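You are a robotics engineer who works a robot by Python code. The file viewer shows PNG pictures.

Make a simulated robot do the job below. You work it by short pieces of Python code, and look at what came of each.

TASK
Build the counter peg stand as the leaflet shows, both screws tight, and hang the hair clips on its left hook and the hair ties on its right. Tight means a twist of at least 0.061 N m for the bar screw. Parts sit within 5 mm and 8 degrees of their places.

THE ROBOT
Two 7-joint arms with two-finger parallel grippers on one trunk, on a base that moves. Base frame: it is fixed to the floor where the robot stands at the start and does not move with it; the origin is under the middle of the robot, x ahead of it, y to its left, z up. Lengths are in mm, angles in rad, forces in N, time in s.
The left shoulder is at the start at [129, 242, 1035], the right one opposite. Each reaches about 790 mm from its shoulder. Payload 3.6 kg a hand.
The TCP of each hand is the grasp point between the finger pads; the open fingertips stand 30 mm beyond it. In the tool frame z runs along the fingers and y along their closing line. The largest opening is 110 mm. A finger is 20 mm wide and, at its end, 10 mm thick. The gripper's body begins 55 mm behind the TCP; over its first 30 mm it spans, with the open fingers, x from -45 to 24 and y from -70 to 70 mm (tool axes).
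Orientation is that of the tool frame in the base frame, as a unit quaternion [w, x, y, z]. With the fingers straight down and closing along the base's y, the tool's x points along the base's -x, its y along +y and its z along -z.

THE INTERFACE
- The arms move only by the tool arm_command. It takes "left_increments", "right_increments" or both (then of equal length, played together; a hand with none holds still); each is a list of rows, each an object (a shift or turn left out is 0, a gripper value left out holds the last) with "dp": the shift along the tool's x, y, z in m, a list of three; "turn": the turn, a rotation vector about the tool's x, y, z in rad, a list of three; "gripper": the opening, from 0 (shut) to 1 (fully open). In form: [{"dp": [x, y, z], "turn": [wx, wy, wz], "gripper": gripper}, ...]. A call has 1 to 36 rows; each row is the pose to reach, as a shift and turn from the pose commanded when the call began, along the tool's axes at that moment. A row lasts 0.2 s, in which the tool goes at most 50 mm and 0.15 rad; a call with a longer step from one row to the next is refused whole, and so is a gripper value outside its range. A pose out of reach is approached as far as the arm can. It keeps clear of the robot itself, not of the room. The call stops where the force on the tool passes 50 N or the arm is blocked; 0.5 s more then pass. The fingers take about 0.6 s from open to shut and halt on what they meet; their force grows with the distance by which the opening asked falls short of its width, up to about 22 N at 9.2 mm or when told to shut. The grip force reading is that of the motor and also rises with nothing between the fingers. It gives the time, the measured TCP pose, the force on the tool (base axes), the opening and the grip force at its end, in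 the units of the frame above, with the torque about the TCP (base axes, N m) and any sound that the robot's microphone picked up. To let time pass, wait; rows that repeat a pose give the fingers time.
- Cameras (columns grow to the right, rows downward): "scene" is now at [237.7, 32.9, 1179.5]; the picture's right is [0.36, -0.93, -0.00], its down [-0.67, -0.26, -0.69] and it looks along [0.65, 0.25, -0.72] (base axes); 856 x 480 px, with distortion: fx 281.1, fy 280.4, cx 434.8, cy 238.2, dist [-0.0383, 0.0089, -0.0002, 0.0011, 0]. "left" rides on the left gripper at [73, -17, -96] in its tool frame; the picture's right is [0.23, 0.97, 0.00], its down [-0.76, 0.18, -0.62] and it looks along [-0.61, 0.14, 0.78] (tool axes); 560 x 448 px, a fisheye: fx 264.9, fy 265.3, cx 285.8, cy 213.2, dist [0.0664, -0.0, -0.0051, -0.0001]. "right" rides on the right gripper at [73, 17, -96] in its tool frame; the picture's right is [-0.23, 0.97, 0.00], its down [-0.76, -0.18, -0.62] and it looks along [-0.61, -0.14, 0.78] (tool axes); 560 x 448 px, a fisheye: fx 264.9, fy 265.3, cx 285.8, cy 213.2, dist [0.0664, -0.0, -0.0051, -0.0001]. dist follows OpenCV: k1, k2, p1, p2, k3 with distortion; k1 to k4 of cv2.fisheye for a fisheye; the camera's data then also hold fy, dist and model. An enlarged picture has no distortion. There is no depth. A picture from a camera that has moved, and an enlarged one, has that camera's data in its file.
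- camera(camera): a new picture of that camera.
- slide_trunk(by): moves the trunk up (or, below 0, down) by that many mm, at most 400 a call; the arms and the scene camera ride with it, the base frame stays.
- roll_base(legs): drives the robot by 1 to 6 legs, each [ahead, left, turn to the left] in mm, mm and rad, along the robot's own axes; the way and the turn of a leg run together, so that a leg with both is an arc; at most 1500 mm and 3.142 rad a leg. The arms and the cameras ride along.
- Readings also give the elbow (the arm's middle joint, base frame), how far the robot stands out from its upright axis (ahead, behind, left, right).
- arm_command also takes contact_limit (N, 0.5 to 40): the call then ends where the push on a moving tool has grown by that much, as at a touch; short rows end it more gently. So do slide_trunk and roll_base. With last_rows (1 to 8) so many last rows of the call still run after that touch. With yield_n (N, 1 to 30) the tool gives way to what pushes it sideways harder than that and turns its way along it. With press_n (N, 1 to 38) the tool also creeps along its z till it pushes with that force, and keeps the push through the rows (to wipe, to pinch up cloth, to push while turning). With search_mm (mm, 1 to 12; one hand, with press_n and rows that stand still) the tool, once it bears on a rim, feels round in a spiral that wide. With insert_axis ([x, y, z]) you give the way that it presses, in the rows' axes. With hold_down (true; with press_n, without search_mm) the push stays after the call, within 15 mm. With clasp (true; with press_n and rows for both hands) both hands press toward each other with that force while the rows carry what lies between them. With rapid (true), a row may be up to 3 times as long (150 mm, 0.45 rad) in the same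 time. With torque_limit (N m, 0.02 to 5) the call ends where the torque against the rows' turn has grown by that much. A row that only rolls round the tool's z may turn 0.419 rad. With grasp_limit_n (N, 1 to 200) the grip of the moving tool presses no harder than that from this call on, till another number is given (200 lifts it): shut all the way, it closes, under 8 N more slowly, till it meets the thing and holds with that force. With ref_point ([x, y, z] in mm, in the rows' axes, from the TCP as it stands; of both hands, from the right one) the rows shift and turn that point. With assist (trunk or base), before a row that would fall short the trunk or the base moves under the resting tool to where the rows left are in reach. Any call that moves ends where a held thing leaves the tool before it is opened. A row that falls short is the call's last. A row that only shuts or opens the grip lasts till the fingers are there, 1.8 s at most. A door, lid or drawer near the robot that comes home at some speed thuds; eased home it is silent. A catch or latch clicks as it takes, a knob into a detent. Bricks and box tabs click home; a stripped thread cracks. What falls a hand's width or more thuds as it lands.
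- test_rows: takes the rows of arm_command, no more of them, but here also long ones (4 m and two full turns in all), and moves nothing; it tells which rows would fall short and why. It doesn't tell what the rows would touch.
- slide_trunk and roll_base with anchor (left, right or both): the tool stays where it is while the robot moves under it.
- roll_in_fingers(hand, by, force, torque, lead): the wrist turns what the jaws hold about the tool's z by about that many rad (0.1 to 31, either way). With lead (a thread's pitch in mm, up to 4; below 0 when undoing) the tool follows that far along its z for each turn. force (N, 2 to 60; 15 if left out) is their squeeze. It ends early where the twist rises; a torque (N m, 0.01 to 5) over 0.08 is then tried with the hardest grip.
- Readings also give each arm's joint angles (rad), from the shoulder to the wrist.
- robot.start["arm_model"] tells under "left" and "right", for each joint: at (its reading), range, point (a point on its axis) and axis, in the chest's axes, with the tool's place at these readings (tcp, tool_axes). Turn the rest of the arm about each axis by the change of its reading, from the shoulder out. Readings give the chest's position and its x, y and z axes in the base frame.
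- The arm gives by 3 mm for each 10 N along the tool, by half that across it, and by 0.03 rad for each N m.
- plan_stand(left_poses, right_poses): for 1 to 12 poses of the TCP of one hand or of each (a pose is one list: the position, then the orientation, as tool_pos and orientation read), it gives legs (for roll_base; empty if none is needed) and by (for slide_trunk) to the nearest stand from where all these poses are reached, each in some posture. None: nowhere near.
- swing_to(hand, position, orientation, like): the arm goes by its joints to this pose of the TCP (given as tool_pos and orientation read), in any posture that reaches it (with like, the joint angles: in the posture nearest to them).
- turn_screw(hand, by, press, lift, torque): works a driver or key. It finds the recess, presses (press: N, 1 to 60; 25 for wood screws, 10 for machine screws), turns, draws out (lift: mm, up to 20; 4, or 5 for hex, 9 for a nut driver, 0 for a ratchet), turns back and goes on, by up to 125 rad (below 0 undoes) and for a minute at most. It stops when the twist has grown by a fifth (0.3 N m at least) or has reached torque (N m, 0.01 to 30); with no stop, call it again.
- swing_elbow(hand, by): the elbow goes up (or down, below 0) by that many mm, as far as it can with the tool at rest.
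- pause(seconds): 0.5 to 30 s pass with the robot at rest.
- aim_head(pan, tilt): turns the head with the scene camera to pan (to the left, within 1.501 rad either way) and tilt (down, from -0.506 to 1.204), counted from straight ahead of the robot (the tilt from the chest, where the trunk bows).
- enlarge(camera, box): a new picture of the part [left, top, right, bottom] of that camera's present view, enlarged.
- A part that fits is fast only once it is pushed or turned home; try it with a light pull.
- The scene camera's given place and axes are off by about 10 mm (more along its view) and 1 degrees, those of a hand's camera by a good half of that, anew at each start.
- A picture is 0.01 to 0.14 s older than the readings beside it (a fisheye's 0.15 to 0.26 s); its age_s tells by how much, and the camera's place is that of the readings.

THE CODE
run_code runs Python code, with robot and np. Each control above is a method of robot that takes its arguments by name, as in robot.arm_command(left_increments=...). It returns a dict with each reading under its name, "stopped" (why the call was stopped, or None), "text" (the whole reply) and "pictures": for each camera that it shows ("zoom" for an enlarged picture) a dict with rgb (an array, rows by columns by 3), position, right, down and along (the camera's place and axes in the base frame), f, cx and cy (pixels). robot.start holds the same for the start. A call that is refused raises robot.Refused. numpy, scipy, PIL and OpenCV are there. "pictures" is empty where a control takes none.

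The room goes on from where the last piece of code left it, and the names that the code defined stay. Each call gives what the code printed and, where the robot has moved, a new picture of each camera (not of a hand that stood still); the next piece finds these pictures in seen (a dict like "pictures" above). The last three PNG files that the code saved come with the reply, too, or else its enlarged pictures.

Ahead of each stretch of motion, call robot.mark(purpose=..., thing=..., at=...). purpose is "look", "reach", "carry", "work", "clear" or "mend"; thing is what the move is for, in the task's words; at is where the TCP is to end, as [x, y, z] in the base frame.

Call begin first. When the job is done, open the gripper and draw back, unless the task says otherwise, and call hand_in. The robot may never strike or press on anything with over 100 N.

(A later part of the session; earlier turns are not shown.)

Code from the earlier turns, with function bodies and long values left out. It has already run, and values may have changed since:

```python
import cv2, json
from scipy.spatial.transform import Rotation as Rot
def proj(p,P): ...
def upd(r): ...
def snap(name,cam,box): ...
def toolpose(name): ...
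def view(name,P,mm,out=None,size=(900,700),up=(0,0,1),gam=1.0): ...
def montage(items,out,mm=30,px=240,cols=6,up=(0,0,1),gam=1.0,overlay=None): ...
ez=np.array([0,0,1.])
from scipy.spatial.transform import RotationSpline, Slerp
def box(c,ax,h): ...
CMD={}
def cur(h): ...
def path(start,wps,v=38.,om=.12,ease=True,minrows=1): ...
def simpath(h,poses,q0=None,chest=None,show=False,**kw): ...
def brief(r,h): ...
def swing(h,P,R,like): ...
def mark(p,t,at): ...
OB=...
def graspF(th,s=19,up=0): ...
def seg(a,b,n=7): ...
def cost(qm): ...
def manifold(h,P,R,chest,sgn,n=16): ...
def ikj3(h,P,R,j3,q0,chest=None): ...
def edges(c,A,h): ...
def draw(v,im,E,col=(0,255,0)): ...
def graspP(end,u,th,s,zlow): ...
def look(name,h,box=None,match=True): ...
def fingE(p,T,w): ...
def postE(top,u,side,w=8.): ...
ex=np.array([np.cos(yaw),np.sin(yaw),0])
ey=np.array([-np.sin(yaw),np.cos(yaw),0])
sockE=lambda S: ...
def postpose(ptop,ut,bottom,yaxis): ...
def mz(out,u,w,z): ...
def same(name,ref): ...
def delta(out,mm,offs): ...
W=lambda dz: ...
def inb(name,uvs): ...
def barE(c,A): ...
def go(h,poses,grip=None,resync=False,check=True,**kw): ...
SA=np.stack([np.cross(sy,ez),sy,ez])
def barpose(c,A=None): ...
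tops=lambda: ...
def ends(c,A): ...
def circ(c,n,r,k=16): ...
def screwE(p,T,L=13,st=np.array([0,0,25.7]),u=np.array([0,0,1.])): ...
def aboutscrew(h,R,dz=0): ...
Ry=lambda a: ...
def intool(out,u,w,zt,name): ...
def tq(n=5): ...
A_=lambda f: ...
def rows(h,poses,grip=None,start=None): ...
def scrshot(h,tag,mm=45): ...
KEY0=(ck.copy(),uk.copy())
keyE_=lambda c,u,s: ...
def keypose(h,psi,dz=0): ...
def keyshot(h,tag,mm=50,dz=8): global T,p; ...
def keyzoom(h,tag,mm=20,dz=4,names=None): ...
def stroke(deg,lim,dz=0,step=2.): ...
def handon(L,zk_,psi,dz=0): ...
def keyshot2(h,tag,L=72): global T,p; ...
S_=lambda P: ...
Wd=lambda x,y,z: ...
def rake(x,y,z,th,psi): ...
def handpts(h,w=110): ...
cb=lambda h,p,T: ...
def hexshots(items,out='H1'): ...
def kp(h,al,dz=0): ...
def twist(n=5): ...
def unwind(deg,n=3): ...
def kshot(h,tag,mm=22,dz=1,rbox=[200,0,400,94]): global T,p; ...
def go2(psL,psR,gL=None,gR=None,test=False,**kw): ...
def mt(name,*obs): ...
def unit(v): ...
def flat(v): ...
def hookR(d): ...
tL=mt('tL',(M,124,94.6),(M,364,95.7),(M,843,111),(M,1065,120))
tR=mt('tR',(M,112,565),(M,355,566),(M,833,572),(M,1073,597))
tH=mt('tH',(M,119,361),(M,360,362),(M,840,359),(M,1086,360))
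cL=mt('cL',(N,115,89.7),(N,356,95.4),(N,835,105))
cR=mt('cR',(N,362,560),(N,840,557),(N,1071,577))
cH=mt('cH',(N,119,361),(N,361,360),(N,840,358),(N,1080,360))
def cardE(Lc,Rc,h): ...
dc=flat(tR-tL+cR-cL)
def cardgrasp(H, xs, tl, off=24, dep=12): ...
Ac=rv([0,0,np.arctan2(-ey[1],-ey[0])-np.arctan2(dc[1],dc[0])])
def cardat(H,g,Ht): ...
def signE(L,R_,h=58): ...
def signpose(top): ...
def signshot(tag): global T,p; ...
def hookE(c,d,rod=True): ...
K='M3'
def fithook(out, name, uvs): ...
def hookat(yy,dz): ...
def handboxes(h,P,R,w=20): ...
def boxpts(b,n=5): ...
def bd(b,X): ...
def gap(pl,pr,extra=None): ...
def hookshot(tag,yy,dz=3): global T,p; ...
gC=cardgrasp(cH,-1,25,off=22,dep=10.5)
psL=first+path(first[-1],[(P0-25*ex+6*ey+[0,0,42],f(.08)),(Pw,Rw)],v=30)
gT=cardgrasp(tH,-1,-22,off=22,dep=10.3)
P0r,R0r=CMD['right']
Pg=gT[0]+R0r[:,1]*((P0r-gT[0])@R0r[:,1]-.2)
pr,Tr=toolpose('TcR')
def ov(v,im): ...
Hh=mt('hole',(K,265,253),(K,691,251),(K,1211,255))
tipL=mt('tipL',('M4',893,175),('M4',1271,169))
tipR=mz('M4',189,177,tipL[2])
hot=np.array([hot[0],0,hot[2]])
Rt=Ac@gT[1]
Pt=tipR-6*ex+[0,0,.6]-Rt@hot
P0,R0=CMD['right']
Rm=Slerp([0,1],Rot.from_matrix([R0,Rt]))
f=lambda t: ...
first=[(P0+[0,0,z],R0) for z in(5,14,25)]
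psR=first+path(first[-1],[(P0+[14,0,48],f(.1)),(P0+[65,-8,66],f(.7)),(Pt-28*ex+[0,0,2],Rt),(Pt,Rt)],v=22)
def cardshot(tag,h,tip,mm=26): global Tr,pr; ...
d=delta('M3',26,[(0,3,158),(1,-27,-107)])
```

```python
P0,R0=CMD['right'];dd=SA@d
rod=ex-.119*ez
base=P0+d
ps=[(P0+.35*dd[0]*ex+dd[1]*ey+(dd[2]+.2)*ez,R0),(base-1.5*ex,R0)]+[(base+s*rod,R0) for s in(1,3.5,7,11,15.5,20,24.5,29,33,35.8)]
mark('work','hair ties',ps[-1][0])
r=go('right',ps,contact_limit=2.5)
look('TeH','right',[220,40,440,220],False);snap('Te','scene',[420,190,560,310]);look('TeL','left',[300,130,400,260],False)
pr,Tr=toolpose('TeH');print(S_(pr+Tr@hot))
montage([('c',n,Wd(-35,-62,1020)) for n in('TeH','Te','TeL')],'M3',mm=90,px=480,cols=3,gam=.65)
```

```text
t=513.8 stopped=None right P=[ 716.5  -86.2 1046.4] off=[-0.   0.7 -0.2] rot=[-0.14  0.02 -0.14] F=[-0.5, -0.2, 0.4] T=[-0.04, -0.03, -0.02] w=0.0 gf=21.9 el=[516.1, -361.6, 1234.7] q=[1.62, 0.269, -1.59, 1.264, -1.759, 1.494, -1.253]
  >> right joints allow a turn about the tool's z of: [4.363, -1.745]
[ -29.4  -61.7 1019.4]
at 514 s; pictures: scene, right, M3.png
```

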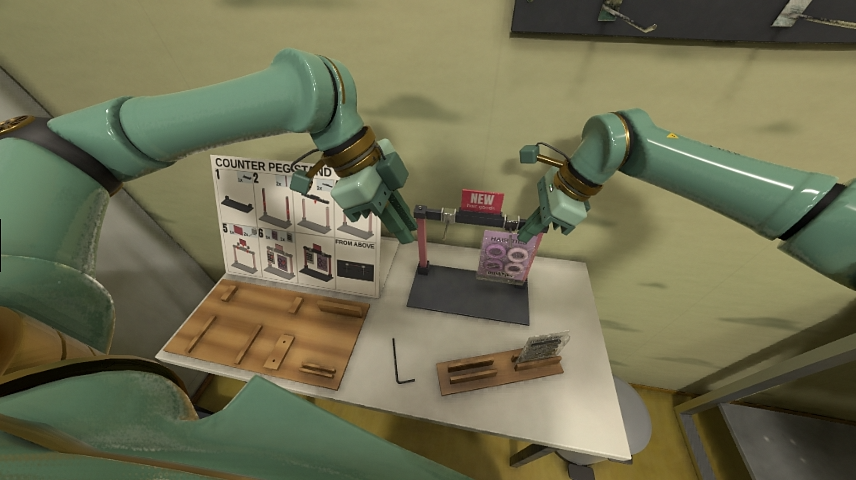

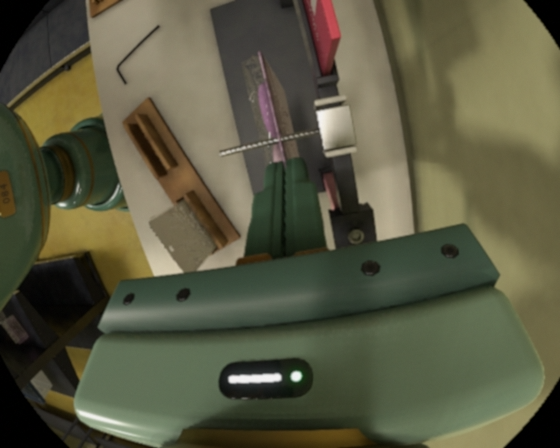

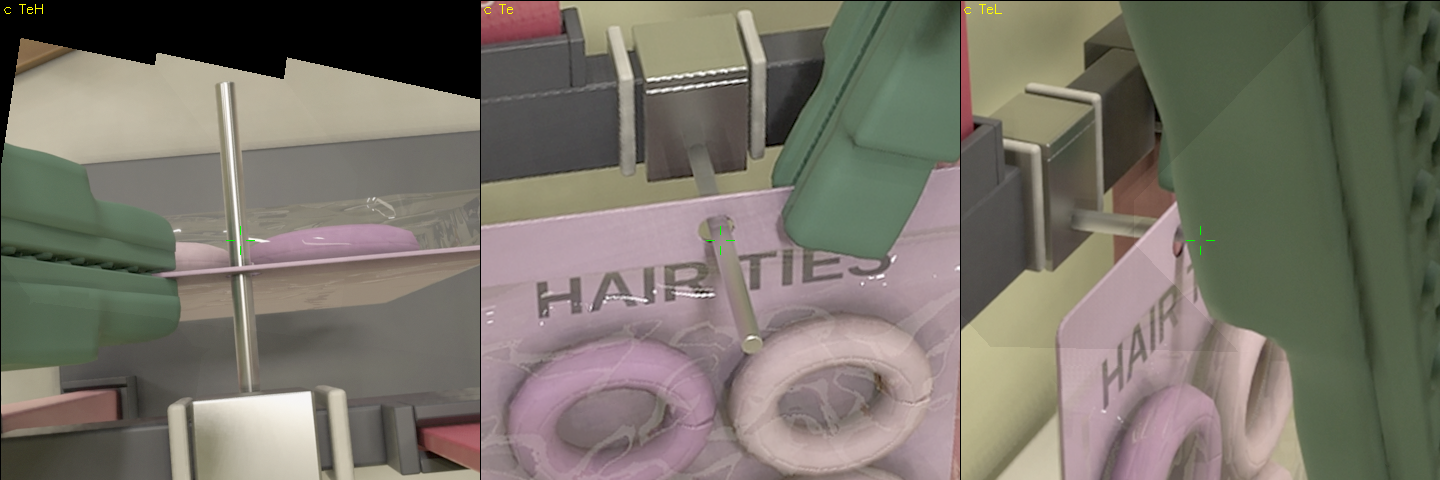

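```python
P0,R0=CMD['right']
mark('clear','hair ties',P0-30*R0[:,2])
r=go('right',[(P0+[0,0,-.9]-.4*ey,R0)]*1)
r=go('right',[CMD['right']],grip=8.5)
P0,R0=CMD['right']
first=[(P0-s*R0[:,2],R0) for s in(5,14,26)]
psR=first+path(first[-1],[(P0+[-25,-50,42],R0),(np.array([590,-350,1090.]),R0)],v=36)
print(simpath('right',psR,w=9,skip=('ties','hookR')))
OB['ties']=box(Wd(-35,-62,957),SA,np.array([9,51,72.]))
P0,R0=CMD['left'];Rm=Slerp([0,1],Rot.from_matrix([R0,gC[1]]));f=lambda t:Rm(t).as_matrix()
psL=path((P0,R0),[(np.array([570,-30,1070.]),f(.7)),(gC[0]-55*gC[1][:,2]+[0,0,5],gC[1]),(gC[0]-24*gC[1][:,2],gC[1])],v=32)
print(simpath('left',psL,w=16))
psL=[(P0,R0)]*5+psL;n=max(len(psL),len(psR))
print([gap(psL[min(i,len(psL)-1)],psR[min(i,len(psR)-1)]) for i in range(n)])
mark('reach','hair clips',gC[0])
r=go2(psL,psR,16,[8.5]*4+[40]*(len(psR)-4))
look('CdL','left',[220,30,360,260],False);snap('Cd','scene',[480,300,620,380]);snap('Cd2','scene',[420,190,560,310])
p,T=toolpose('CdL')
def ov(v,im):
    draw(v,im,cardE(cL,cR,117));draw(v,im,[(p+T@[-10,s*8,30],p+T@[10,s*8,30]) for s in(-1,1)],(255,255,0))
montage([('c',n,cH+10*dc) for n in('CdL','Cd')],'M3',mm=90,px=600,cols=2,gam=.7,overlay=ov)
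view('Cd2',Wd(-30,-40,985),220,'V',gam=.7)
print(T.T@(cH-p),T.T@dc)
```

```text
t=514.0 stopped=None right P=[ 716.5  -86.3 1046.6] off=[-0.   1.   0.9] rot=[-0.14  0.02 -0.14] F=[0.5, 0.2, -0.3] T=[-0.01, 0.01, -0.03] w=0.0 gf=21.6 el=[516.1, -361.6, 1234.7] q=[1.62, 0.269, -1.588, 1.264, -1.759, 1.494, -1.253]
  >> right joints allow a turn about the tool's z of: [4.363, -1.745]
t=514.8 stopped=None right P=[ 716.1  -86.4 1046. ] off=[-0.4  0.9  0.3] rot=[-0.14  0.02 -0.14] F=[0.4, 0.5, -0.4] T=[-0.01, -0.04, -0.01] w=8.1 gf=0.0 el=[514.9, -359.8, 1235.6] q=[1.618, 0.271, -1.59, 1.265, -1.761, 1.494, -1.253]
  >> right joints allow a turn about the tool's z of: [4.363, -1.745]
sim 13 rows err 0.0 margin 0.67 {'upper': (231, 'whook', 0), 'fore': (49, 'whook', 3), 'wrist': (54, 'whook', 3), 'body': (53, 'endR', 0), 'fing': (3, 'endR', 0)}
[ 1.737  1.135 -1.611  1.841 -1.706  1.68  -1.595]
sim 12 rows err 0.0 margin 0.24 {'upper': (142, 'endL', 11), 'fore': (126, 'hookR', 11), 'wrist': (99, 'hookR', 11), 'body': (63, 'hookR', 11), 'fing': (7, 'clips', 11)}
[ 1.417  0.222 -1.636  1.898  1.428 -1.415  1.114]
[140, 141, 144, 151, 169, 189, 199, 203, 206, 209, 212, 209, 197, 175, 161, 151, 149]
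t=518.7 stopped=None left P=[ 567.5 -143.9  985.1] off=[-0.7  0.3  2.3] rot=[-0.23 -0.27 -0.15] F=[-0.2, 0.0, 0.2] T=[0.01, 0.02, 0.04] w=16.0 gf=0.1 el=[579.2, 212.2, 1179.4] q=[1.433, 0.22, -1.649, 1.904, 1.422, -1.398, 1.121]
  >> left joints allow a turn about the tool's z of: [4.189, -1.92] | right joints allow a turn about the tool's z of: [4.538, -1.396]
t=518.7 stopped=None right P=[ 589.7 -350.1 1090.7] off=[-0.3 -0.1  0.7] rot=[-0.13  0.   -0.06] F=[-0.2, 0.3, 0.0] T=[-0.02, 0.0, 0.01] w=40.4 gf=0.0 el=[337.5, -556.8, 1260.8] q=[1.73, 1.134, -1.6, 1.843, -1.71, 1.686, -1.592]
  >> left joints allow a turn about the tool's z of: [4.189, -1.92] | right joints allow a turn about the tool's z of: [4.538, -1.396]
[19.916  1.302 44.102] [-0.904  0.003  0.428]
at 519 s; pictures: scene, right, left, M3.png, V.png
```

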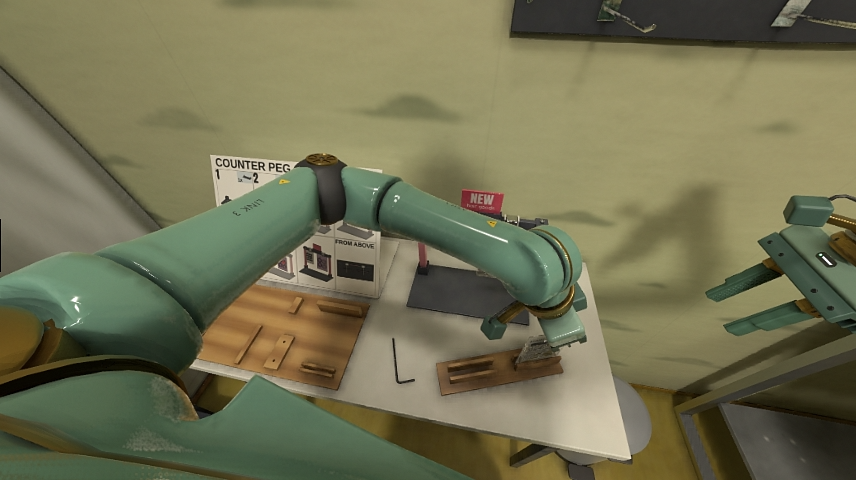

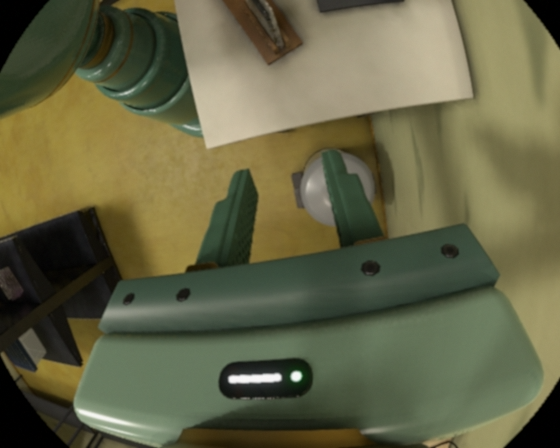

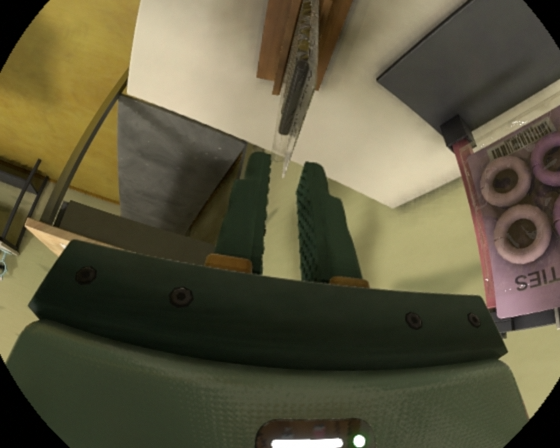

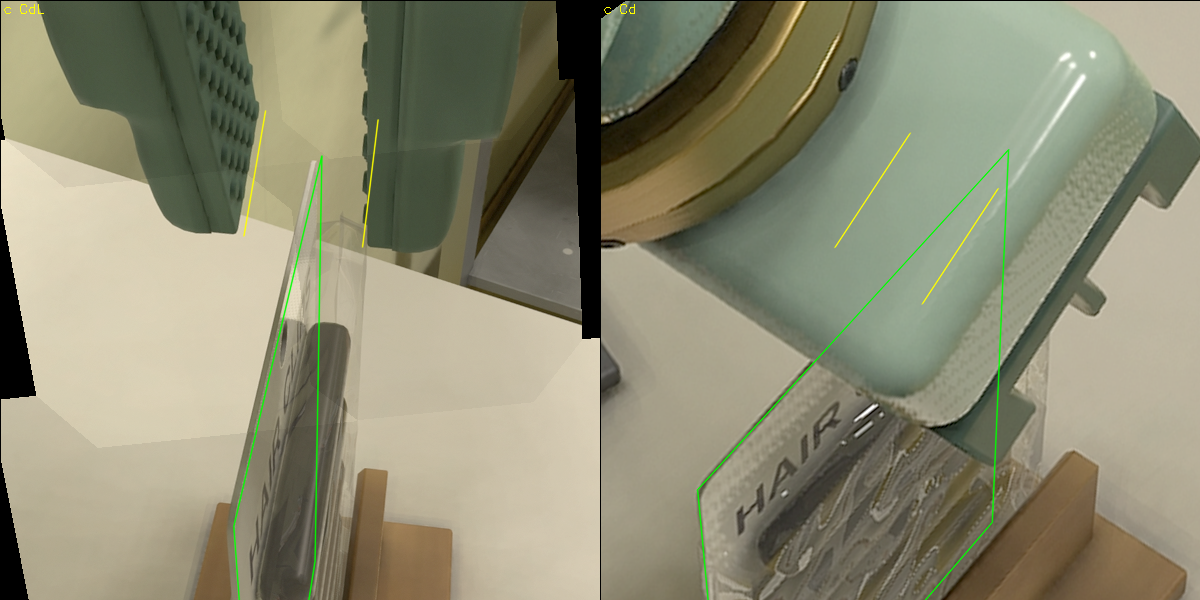

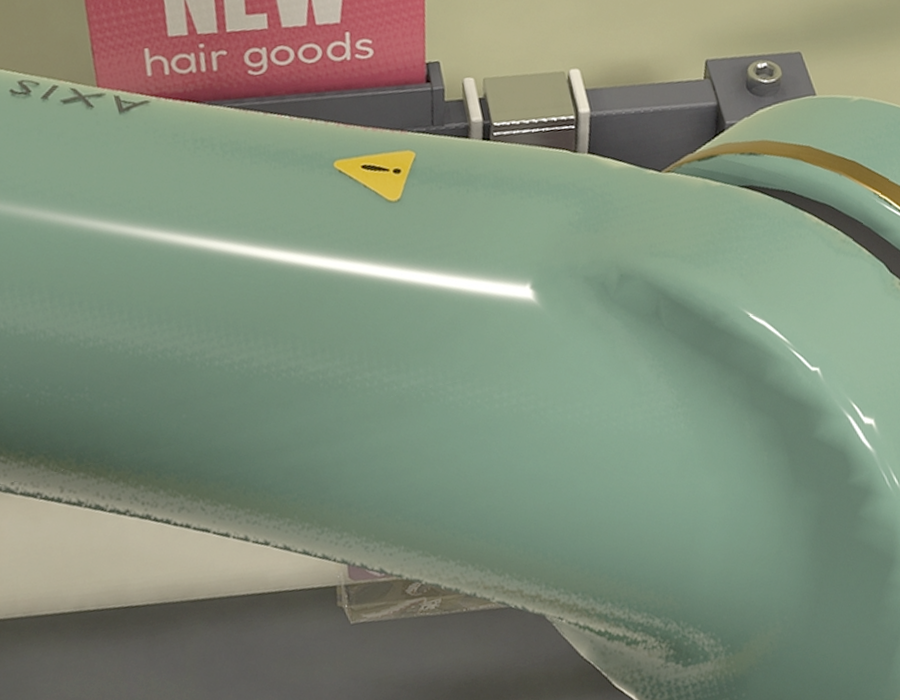

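```python
CMD['left']=toolpose('CdL');P0,R0=CMD['left']
Pg=gC[0]+R0[:,1]*((P0-gC[0])@R0[:,1]+1.8)
r=go('left',path((P0,R0),[(Pg,gC[1])],v=6,minrows=5),grip=13)
r=go('left',[CMD['left']],grip=0)
look('CeL','left',[220,30,360,220],False);snap('Ce','scene',[480,300,620,380]);look('CeR','right',[200,0,320,94],False)
p,T=toolpose('CeL')
def ov(v,im): draw(v,im,cardE(cL,cR,117))
montage([('c',n,cH) for n in('CeL','Ce','CeR')],'M3',mm=70,px=480,cols=3,gam=.7,overlay=ov)
print(T.T@(cH-p),T.T@dc)
```

```text
t=520.4 stopped=None left P=[ 573.9 -153.6  962.3] off=[ 1.3 -0.2  1.2] rot=[-0.37  0.32  0.31] F=[0.3, -0.4, 3.5] T=[-0.06, 0.04, 0.01] w=13.1 gf=0.1 el=[573.7, 207.9, 1162.2] q=[1.384, 0.194, -1.662, 1.827, 1.379, -1.358, 1.079]
  >> left joints allow a turn about the tool's z of: [4.189, -1.92]
t=521.1 stopped=None left P=[ 573.2 -153.5  962.3] off=[ 0.6 -0.1  1.2] rot=[0.05 0.34 0.4 ] F=[0.6, -2.0, 2.6] T=[-0.05, 0.01, 0.0] w=0.3 gf=22.0 el=[571.9, 206.7, 1162.3] q=[1.388, 0.192, -1.663, 1.824, 1.388, -1.361, 1.077]
  >> left joints allow a turn about the tool's z of: [4.189, -1.92]
[20.144 -0.652 19.02 ] [-0.907 -0.007  0.421]
at 521 s; pictures: scene, left, M3.png
```

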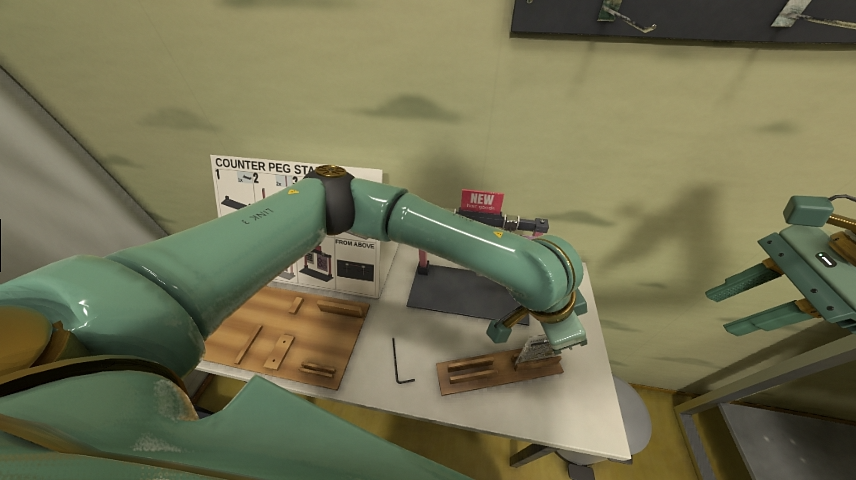

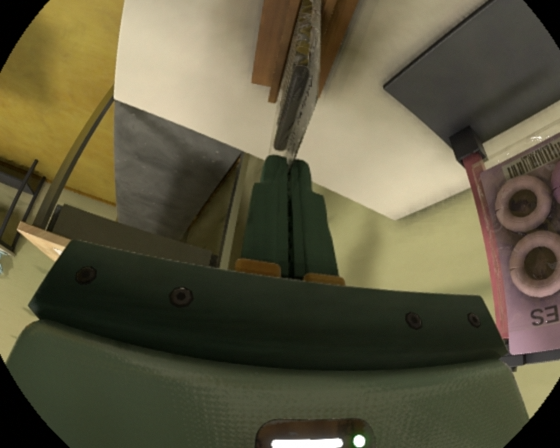

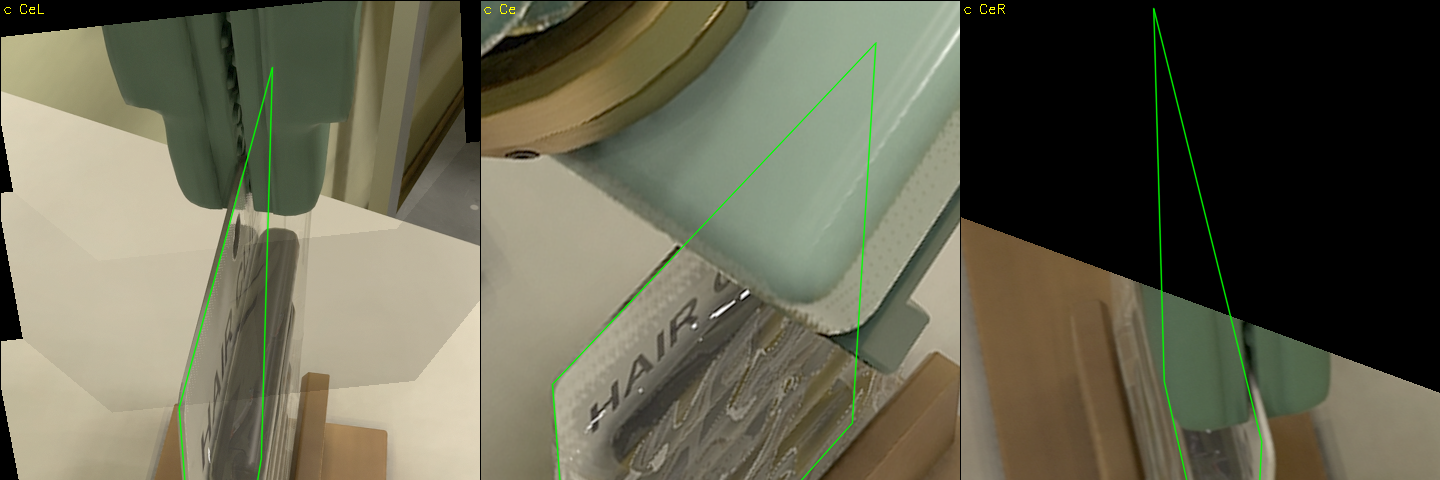

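```python
hot=np.array([20.1,0,19.0])
Rt=Ac@gC[1];Pt=tipL-6*ex+[0,0,.6]-Rt@hot
CMD['left']=toolpose('CeL');P0,R0=CMD['left'];Rm=Slerp([0,1],Rot.from_matrix([R0,Rt]));f=lambda t:Rm(t).as_matrix()
first=[(P0+[0,0,z],R0) for z in(5,14,26)]
psL=first+path(first[-1],[(P0+[2,14,52],f(.08)),(P0+[22,100,84],f(.55)),(Pt-42*ex-22*ey+[0,0,3],f(.97)),(Pt-16*ex+[0,0,1],Rt),(Pt,Rt)],v=28)
print(len(psL),simpath('left',psL,w=1,skip=('clips',)))
print([S_(P+R@hot).round(0).tolist() for P,R in psL])
mark('carry','hair clips',Pt)
r=go('left',psL)
def cardshot(tag,h,tip,mm=26):
    global pr,Tr
    look(tag+'H',h,[240,60,334,174],False);snap(tag,'scene',[390,190,560,270]);pr,Tr=toolpose(tag+'H');hole=pr+Tr@hot
    def ov(v,im):
        for P,col in((hole,(0,255,0)),(tip,(255,255,0))):
            u,w=proj(v,P)[0];cv2.drawMarker(im,(int(round(u)),int(round(w))),col,cv2.MARKER_CROSS,10,1)
    montage([('c',n,tip-2*ex) for n in(tag+'H',tag)],'M3',mm=mm,px=650,cols=2,gam=.65,overlay=ov)
    print('hole-tip',SA@(hole-tip))
cardshot('Cf','left',tipL)
montage([('a',n,Wd(-7,62,1020)) for n in('Tc2','Cf')]+[('a','Cf',Wd(-35,-62,1015))],'M4',mm=50,px=470,cols=3,gam=.65)
```

```text
sim 15 rows err 0.0 margin 0.43 {'upper': (136, 'endL', 0), 'fore': (113, 'hookR', 0), 'wrist': (73, 'sign', 14), 'body': (21, 'sign', 14), 'fing': (44, 'ties', 14)}
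15 [ 1.474  0.831 -1.419  1.919  1.997 -1.43   0.086]
[[-181.0, -143.0, 941.0], [-181.0, -143.0, 950.0], [-181.0, -143.0, 962.0], [-180.0, -139.0, 971.0], [-178.0, -130.0, 988.0], [-171.0, -108.0, 1002.0], [-164.0, -85.0, 1011.0], [-156.0, -61.0, 1017.0], [-147.0, -36.0, 1022.0], [-138.0, -12.0, 1024.0], [-129.0, 13.0, 1026.0], [-116.0, 36.0, 1028.0], [-100.0, 56.0, 1027.0], [-81.0, 62.0, 1025.0], [-72.0, 61.0, 1025.0]]
t=524.6 stopped=None left P=[ 663.9   56.5 1049.1] off=[ 0.7  0.  -1.2] rot=[ 0.24  0.19 -0.08] F=[0.2, -0.3, -1.1] T=[-0.02, 0.02, -0.03] w=0.3 gf=21.8 el=[524.5, 393.6, 1211.4] q=[1.485, 0.831, -1.436, 1.915, 2.0, -1.421, 0.08]
  >> left joints allow a turn about the tool's z of: [3.316, -3.491]
hole-tip [-6.135 -0.011 -1.106]
at 525 s; pictures: scene, left, M3.png, M4.png
```

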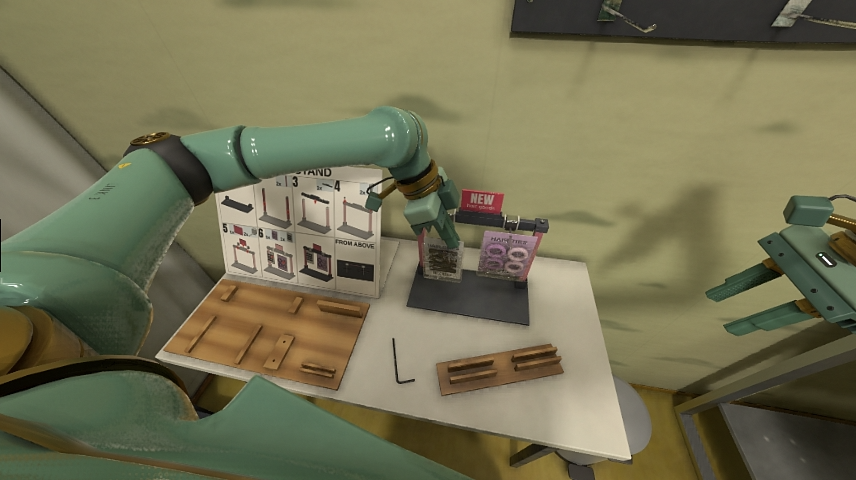

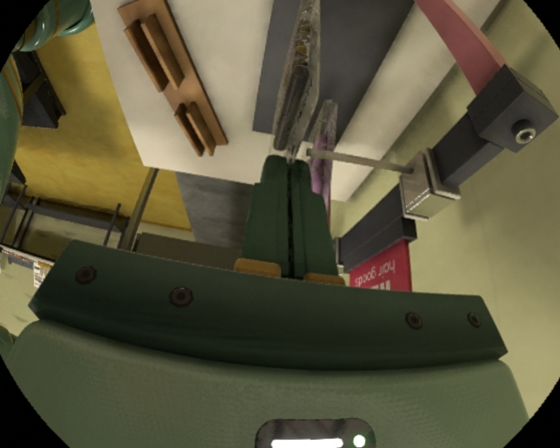

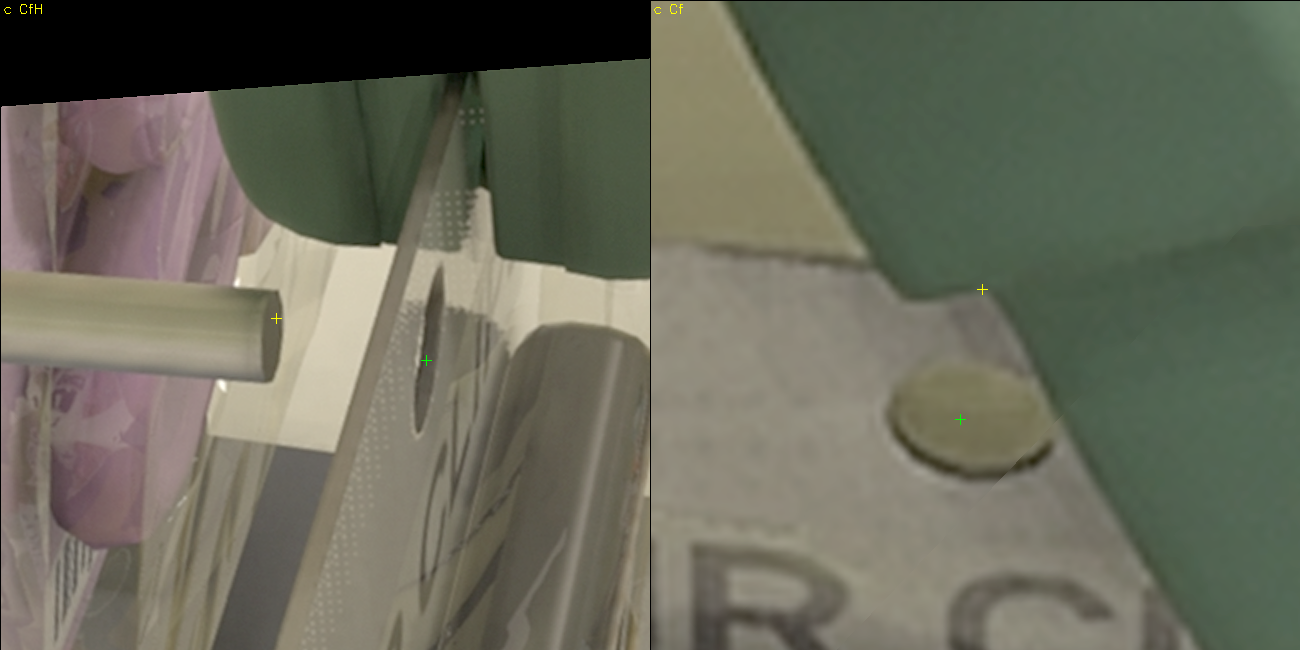

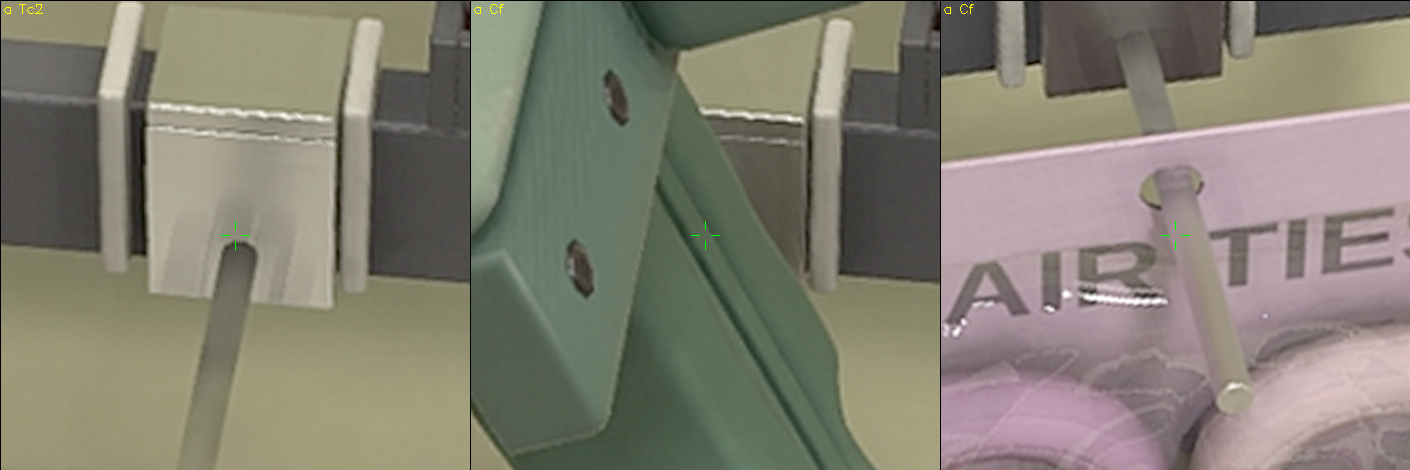

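```python
d=delta('M3',26,[(0,-159,-14),(1,10,-129)]);dd=SA@d;print(dd)
assert abs(dd[1])<1.5 and abs(dd[2])<2
P0,R0=CMD['left'];base=P0+d
ps=[(P0+.35*dd[0]*ex+dd[1]*ey+(dd[2]+.2)*ez,R0),(base-1.5*ex,R0)]+[(base+s*rod,R0) for s in(1,3.5,7,11,15.5,20,24.5,29,33)]
ps.append((base+35.8*rod-[0,0,.5],R0))
mark('work','hair clips',ps[-1][0])
r=go('left',ps,contact_limit=2.5)
look('CgH','left',[200,60,400,220],False);snap('Cg','scene',[390,190,560,310])
pr,Tr=toolpose('CgH');print(S_(pr+Tr@hot))
montage([('c',n,Wd(-35,62,1020)) for n in('CgH','Cg')],'M3',mm=90,px=650,cols=2,gam=.65)
```

```text
delta [6.43 1.11 0.35] res [-0.13 -0.17 -0.1   0.18]
[6.495 0.635 0.35 ]
t=527.5 stopped=None left P=[ 705.6   61.4 1044.8] off=[ 0.3  1.1 -1.1] rot=[ 0.24  0.19 -0.08] F=[-0.3, 0.4, -0.2] T=[-0.01, 0.05, -0.02] w=0.3 gf=22.2 el=[534.8, 376.6, 1211.6] q=[1.477, 0.77, -1.415, 1.724, 2.049, -1.45, -0.047]
  >> left joints allow a turn about the tool's z of: [3.142, -3.665]
[ -29.2   62.7 1019. ]
at 528 s; pictures: scene, left, M3.png
```

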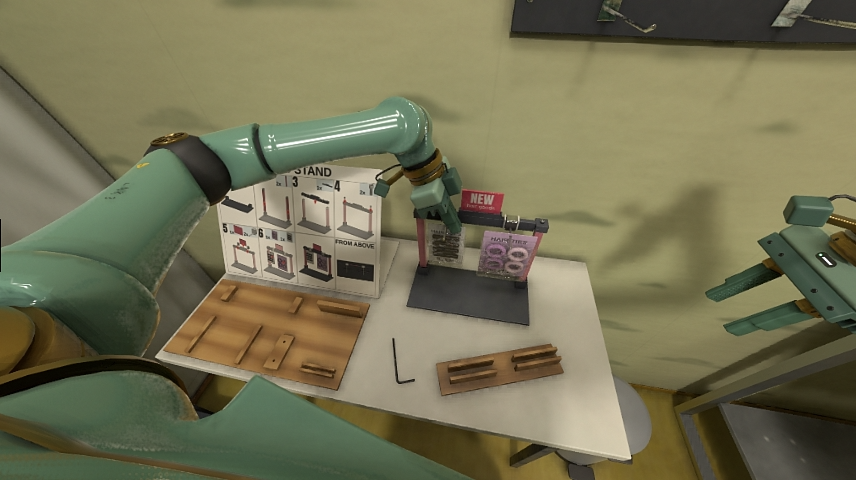

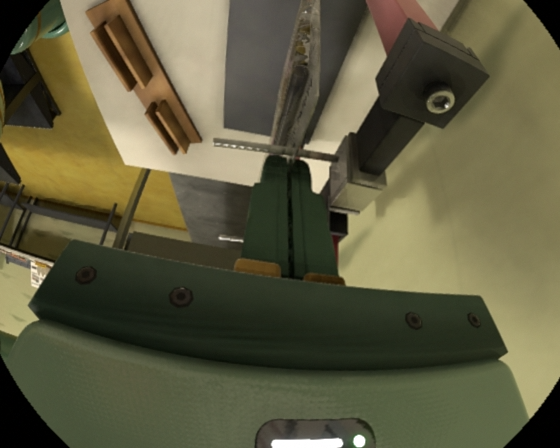

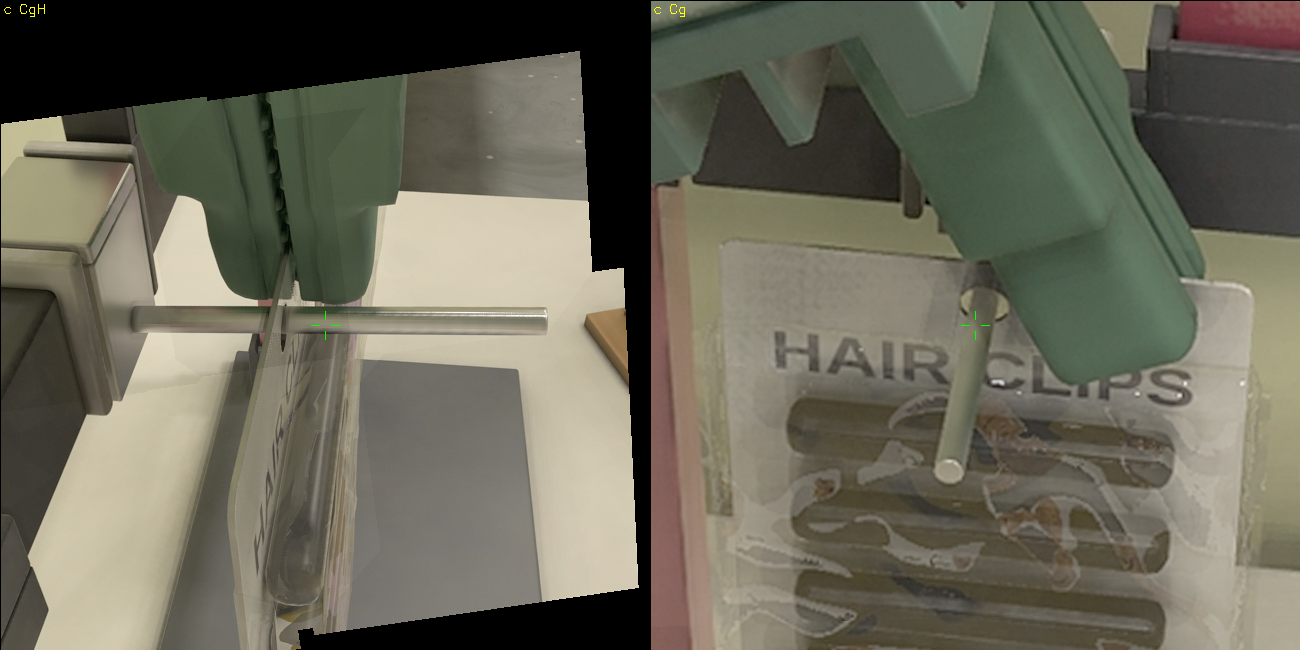

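```python
P0,R0=CMD['left']
mark('clear','hair clips',Wd(-150,170,1140))
r=go('left',[(P0-1.4*ex,R0)])
r=go('left',[CMD['left']],grip=7.5)
P0,R0=CMD['left']
first=[(P0+[0,0,5]+1*ey,R0),(P0+[0,0,13]+3*ey,R0),(P0+[0,0,25]+7*ey-3*ex,R0)]
psL=first+path(first[-1],[(P0+[0,0,50]+25*ey-35*ex,R0),(Wd(-160,170,1135),R0)],v=30)
print(simpath('left',psL,w=8,skip=('clips','bar')))
r=go('left',psL,grip=[7.5]*4+[40]*(len(psL)-4))
snap('Fin','scene',[380,170,590,340]);look('FinL','left',[300,0,560,260],False)
view('Fin',Wd(-30,0,975),330,'V',size=(1300,1000),gam=.75)
montage([('L','FinL',Wd(-35,62,1020)),('L','Fin',Wd(-35,62,1020)),('R','FinL',Wd(-35,-62,1020)),('R','Fin',Wd(-35,-62,1020))],'M3',mm=80,px=500,cols=2,gam=.65)
```

```text
t=528.2 stopped=None left P=[ 704.1   60.  1044.3] off=[ 0.2 -0.2 -1.6] rot=[ 0.24  0.19 -0.08] F=[0.1, 0.7, 0.9] T=[-0.02, 0.01, 0.04] w=0.3 gf=22.1 el=[534.8, 380.0, 1211.2] q=[1.477, 0.773, -1.417, 1.735, 2.044, -1.447, -0.042]
  >> left joints allow a turn about the tool's z of: [3.142, -3.665]
t=528.7 stopped=None left P=[ 704.5   61.7 1045.4] off=[ 0.6  1.5 -0.5] rot=[ 0.24  0.19 -0.08] F=[0.0, 0.7, -0.1] T=[-0.01, 0.03, 0.01] w=8.5 gf=0.0 el=[534.8, 380.0, 1211.2] q=[1.477, 0.771, -1.417, 1.731, 2.046, -1.449, -0.042]
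  >> left joints allow a turn about the tool's z of: [3.142, -3.665]
sim 12 rows err 0.0 margin 0.2 {'upper': (193, 'leaf', 0), 'fore': (94, 'wall', 1), 'wrist': (56, 'sign', 0), 'body': (23, 'sign', 0), 'fing': (8, 'chan', 0)}
[ 1.658  1.32  -1.344  2.313  2.346 -1.582  0.09 ]
t=531.7 stopped=None left P=[ 569.   168.9 1134.8] off=[ 2.   0.3 -0.2] rot=[0.07 0.04 0.03] F=[0.2, 0.2, -0.2] T=[0.02, -0.01, -0.02] w=40.4 gf=0.1 el=[415.2, 490.2, 1255.6] q=[1.639, 1.316, -1.325, 2.307, 2.344, -1.59, 0.093]
  >> left joints allow a turn about the tool's z of: [3.142, -2.967]
at 532 s; pictures: scene, left, V.png, M3.png
```

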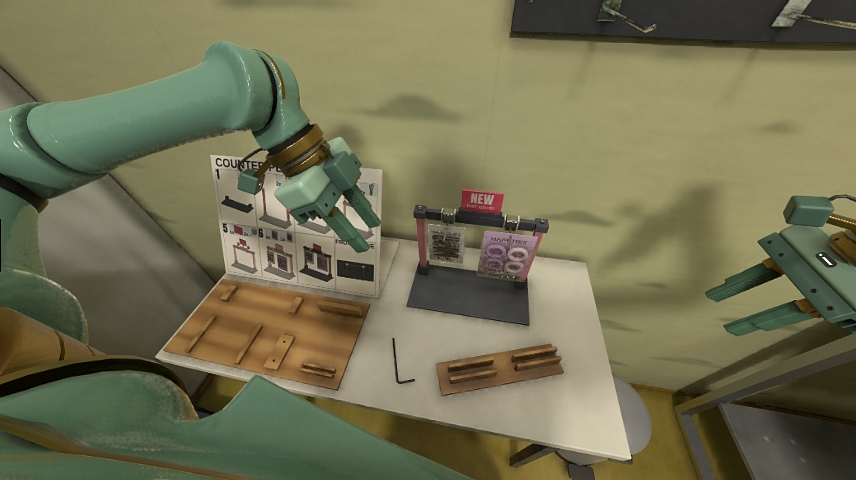

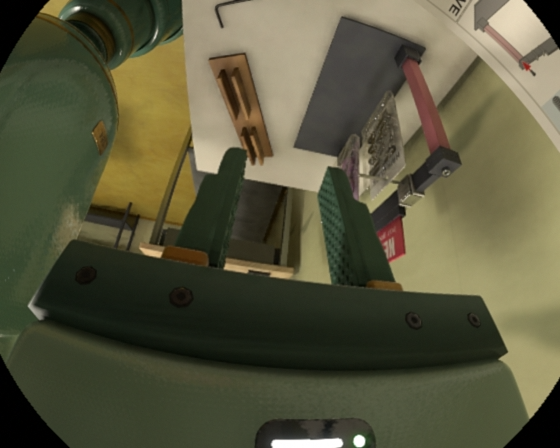

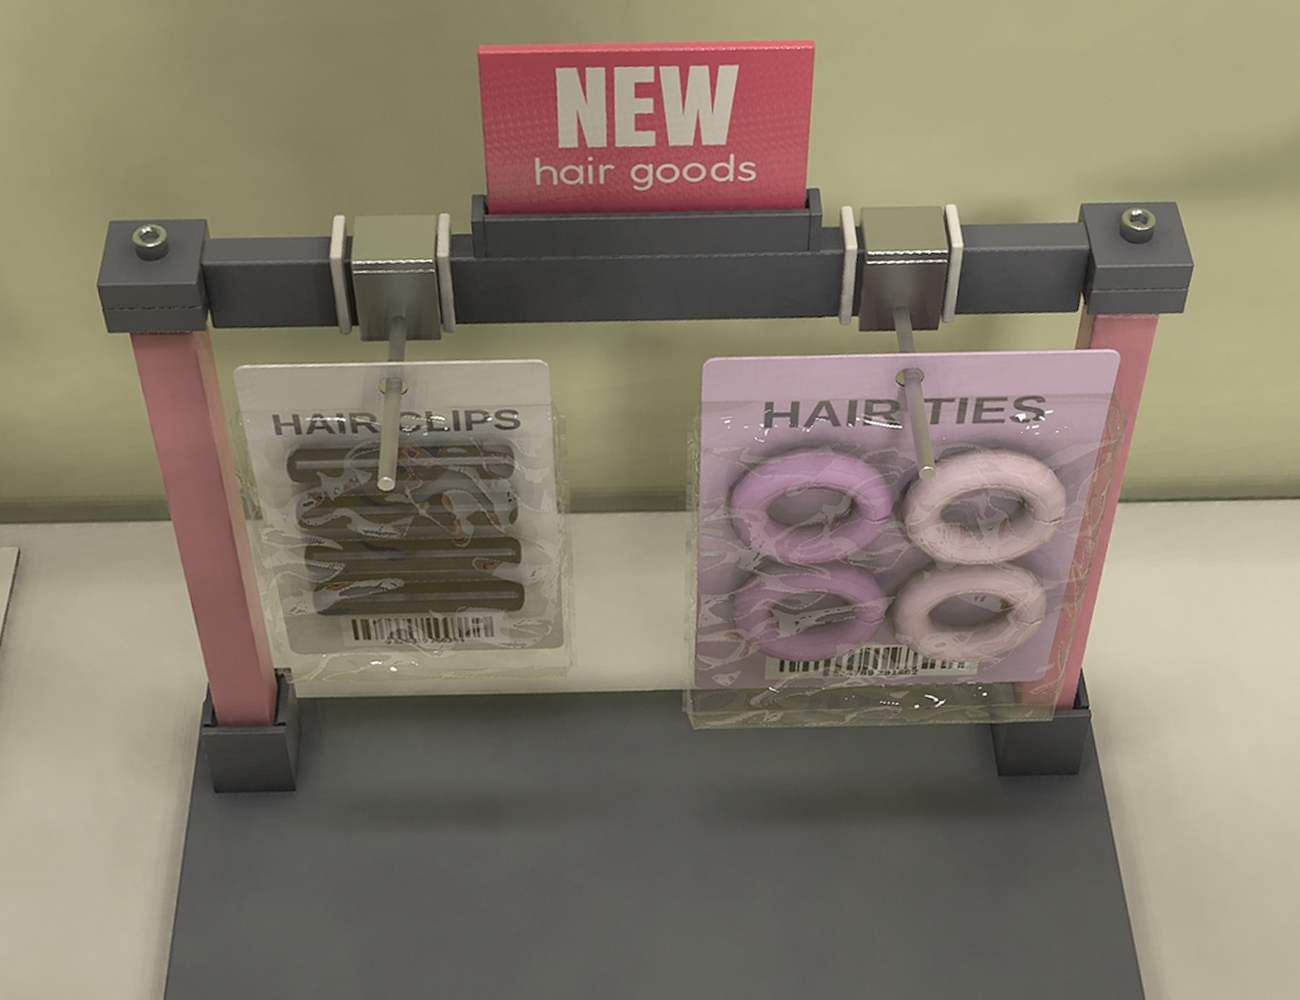

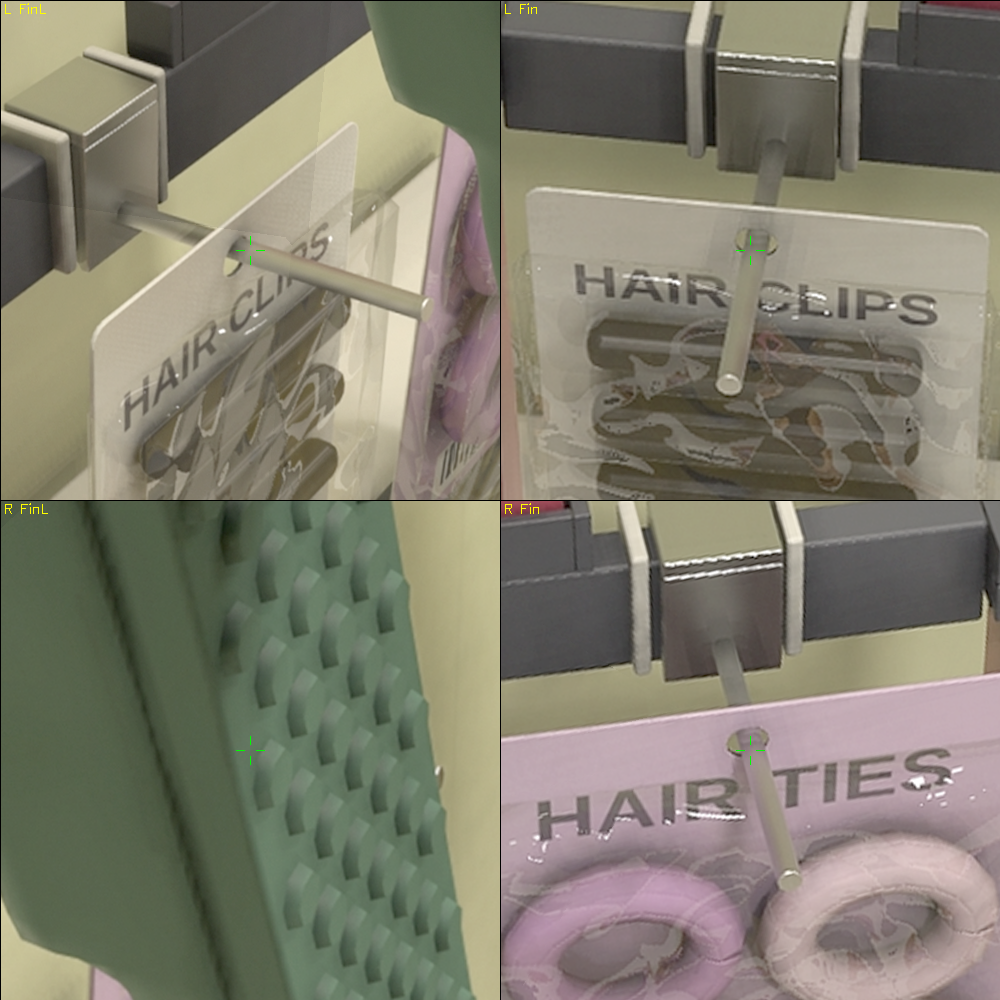

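```python
hC=mt('clip hole',(K,235,256),(K,756,242));tC=mt('left tip',(K,425,309),(K,729,383));rC=mt('left root',(K,124,213),(K,773,151))
hT=mz(K,748,742,hC[2]);tT=mz(K,790,880,tC[2]);rT=mz(K,726,650,rC[2])
cl=mt('clip corner L',(K,92,330),(K,526,187));cr=mt('clip corner R',(K,357,119),(K,989,226))
for n,X in(('clip hole',hC),('L tip',tC),('L root',rC),('tie hole',hT),('R tip',tT),('R root',rT),('cl',cl),('cr',cr)): print(n,S_(X))
print('along rod',np.linalg.norm((hC-rC)[:2]),np.linalg.norm((hT-rT)[:2]),'clip yaw',np.degrees(np.arctan2((cl-cr)@ex,(cl-cr)@ey)),'roll',np.degrees(np.arctan2((cl-cr)[2],74.7)))
r=upd(robot.pause(seconds=5))
snap('Fi2','scene',[150,150,600,400]);look('Fi2L','left',[200,0,480,260],False)
def hang(h,w,H): 
    a=h+[0,0,8]+w/2*ey;b=h+[0,0,8]-w/2*ey;return cardE(a,b,H)
PLT=[Wd(-106,137,826.7),Wd(-106,-137,826.7),Wd(26,-137,826.7),Wd(26,137,826.7)]
def ov(v,im):
    draw(v,im,hang(hC,74.7,117)+hang(hT,99.6,142))
    draw(v,im,[(PLT[i],PLT[(i+1)%4]) for i in range(4)]+keyE_(KEY0[0],KEY0[1],np.cross(KEY0[1],ez))+[(Wd(-8,y,857),Wd(-8,y,1015)) for y in(112,128,-112,-128)],(255,255,0))
montage([('f','Fi2',Wd(-40,0,935)),('f','Fi2L',Wd(-30,50,950))],'M4',mm=380,px=750,cols=2,gam=.7,overlay=ov)
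montage([('c','Fi2L',Wd(-30,62,965)),('k','Fi2',KEY0[0]+[30,0,0])],'M5',mm=170,px=700,cols=2,gam=.7,overlay=ov)
montage([('L','Fi2',Wd(-35,62,1020)),('R','Fi2',Wd(-35,-62,1020))],'M6',mm=80,px=500,cols=2,gam=.65)
```

```text
clip hole [ 703.1   69.9 1017.8] [0.5 0.5]
left tip [ 668.5   67.  1021. ] [0.6 0.6]
left root [ 725.2   71.5 1017.8] [0.2 0.2]
clip corner L [ 700.2  107.  1025.6] [0.4 0.4]
clip corner R [ 705.7   32.7 1025.8] [0.8 0.8]
clip hole [ -31.5   61.6 1017.8]
L tip [ -66.2   61.3 1021. ]
L root [  -9.3   61.6 1017.8]
tie hole [ -30.9  -62.4 1017.8]
R tip [ -65.3  -62.6 1021. ]
R root [  -8.6  -62.9 1017.8]
cl [ -31.6   98.8 1025.6]
cr [ -31.6   24.3 1025.8]
along rod 22.157842855296202 22.33226365597536 clip yaw 0.039157951220149756 roll -0.15340198824207335
at 537 s; pictures: scene, M4.png, M5.png, M6.png
```

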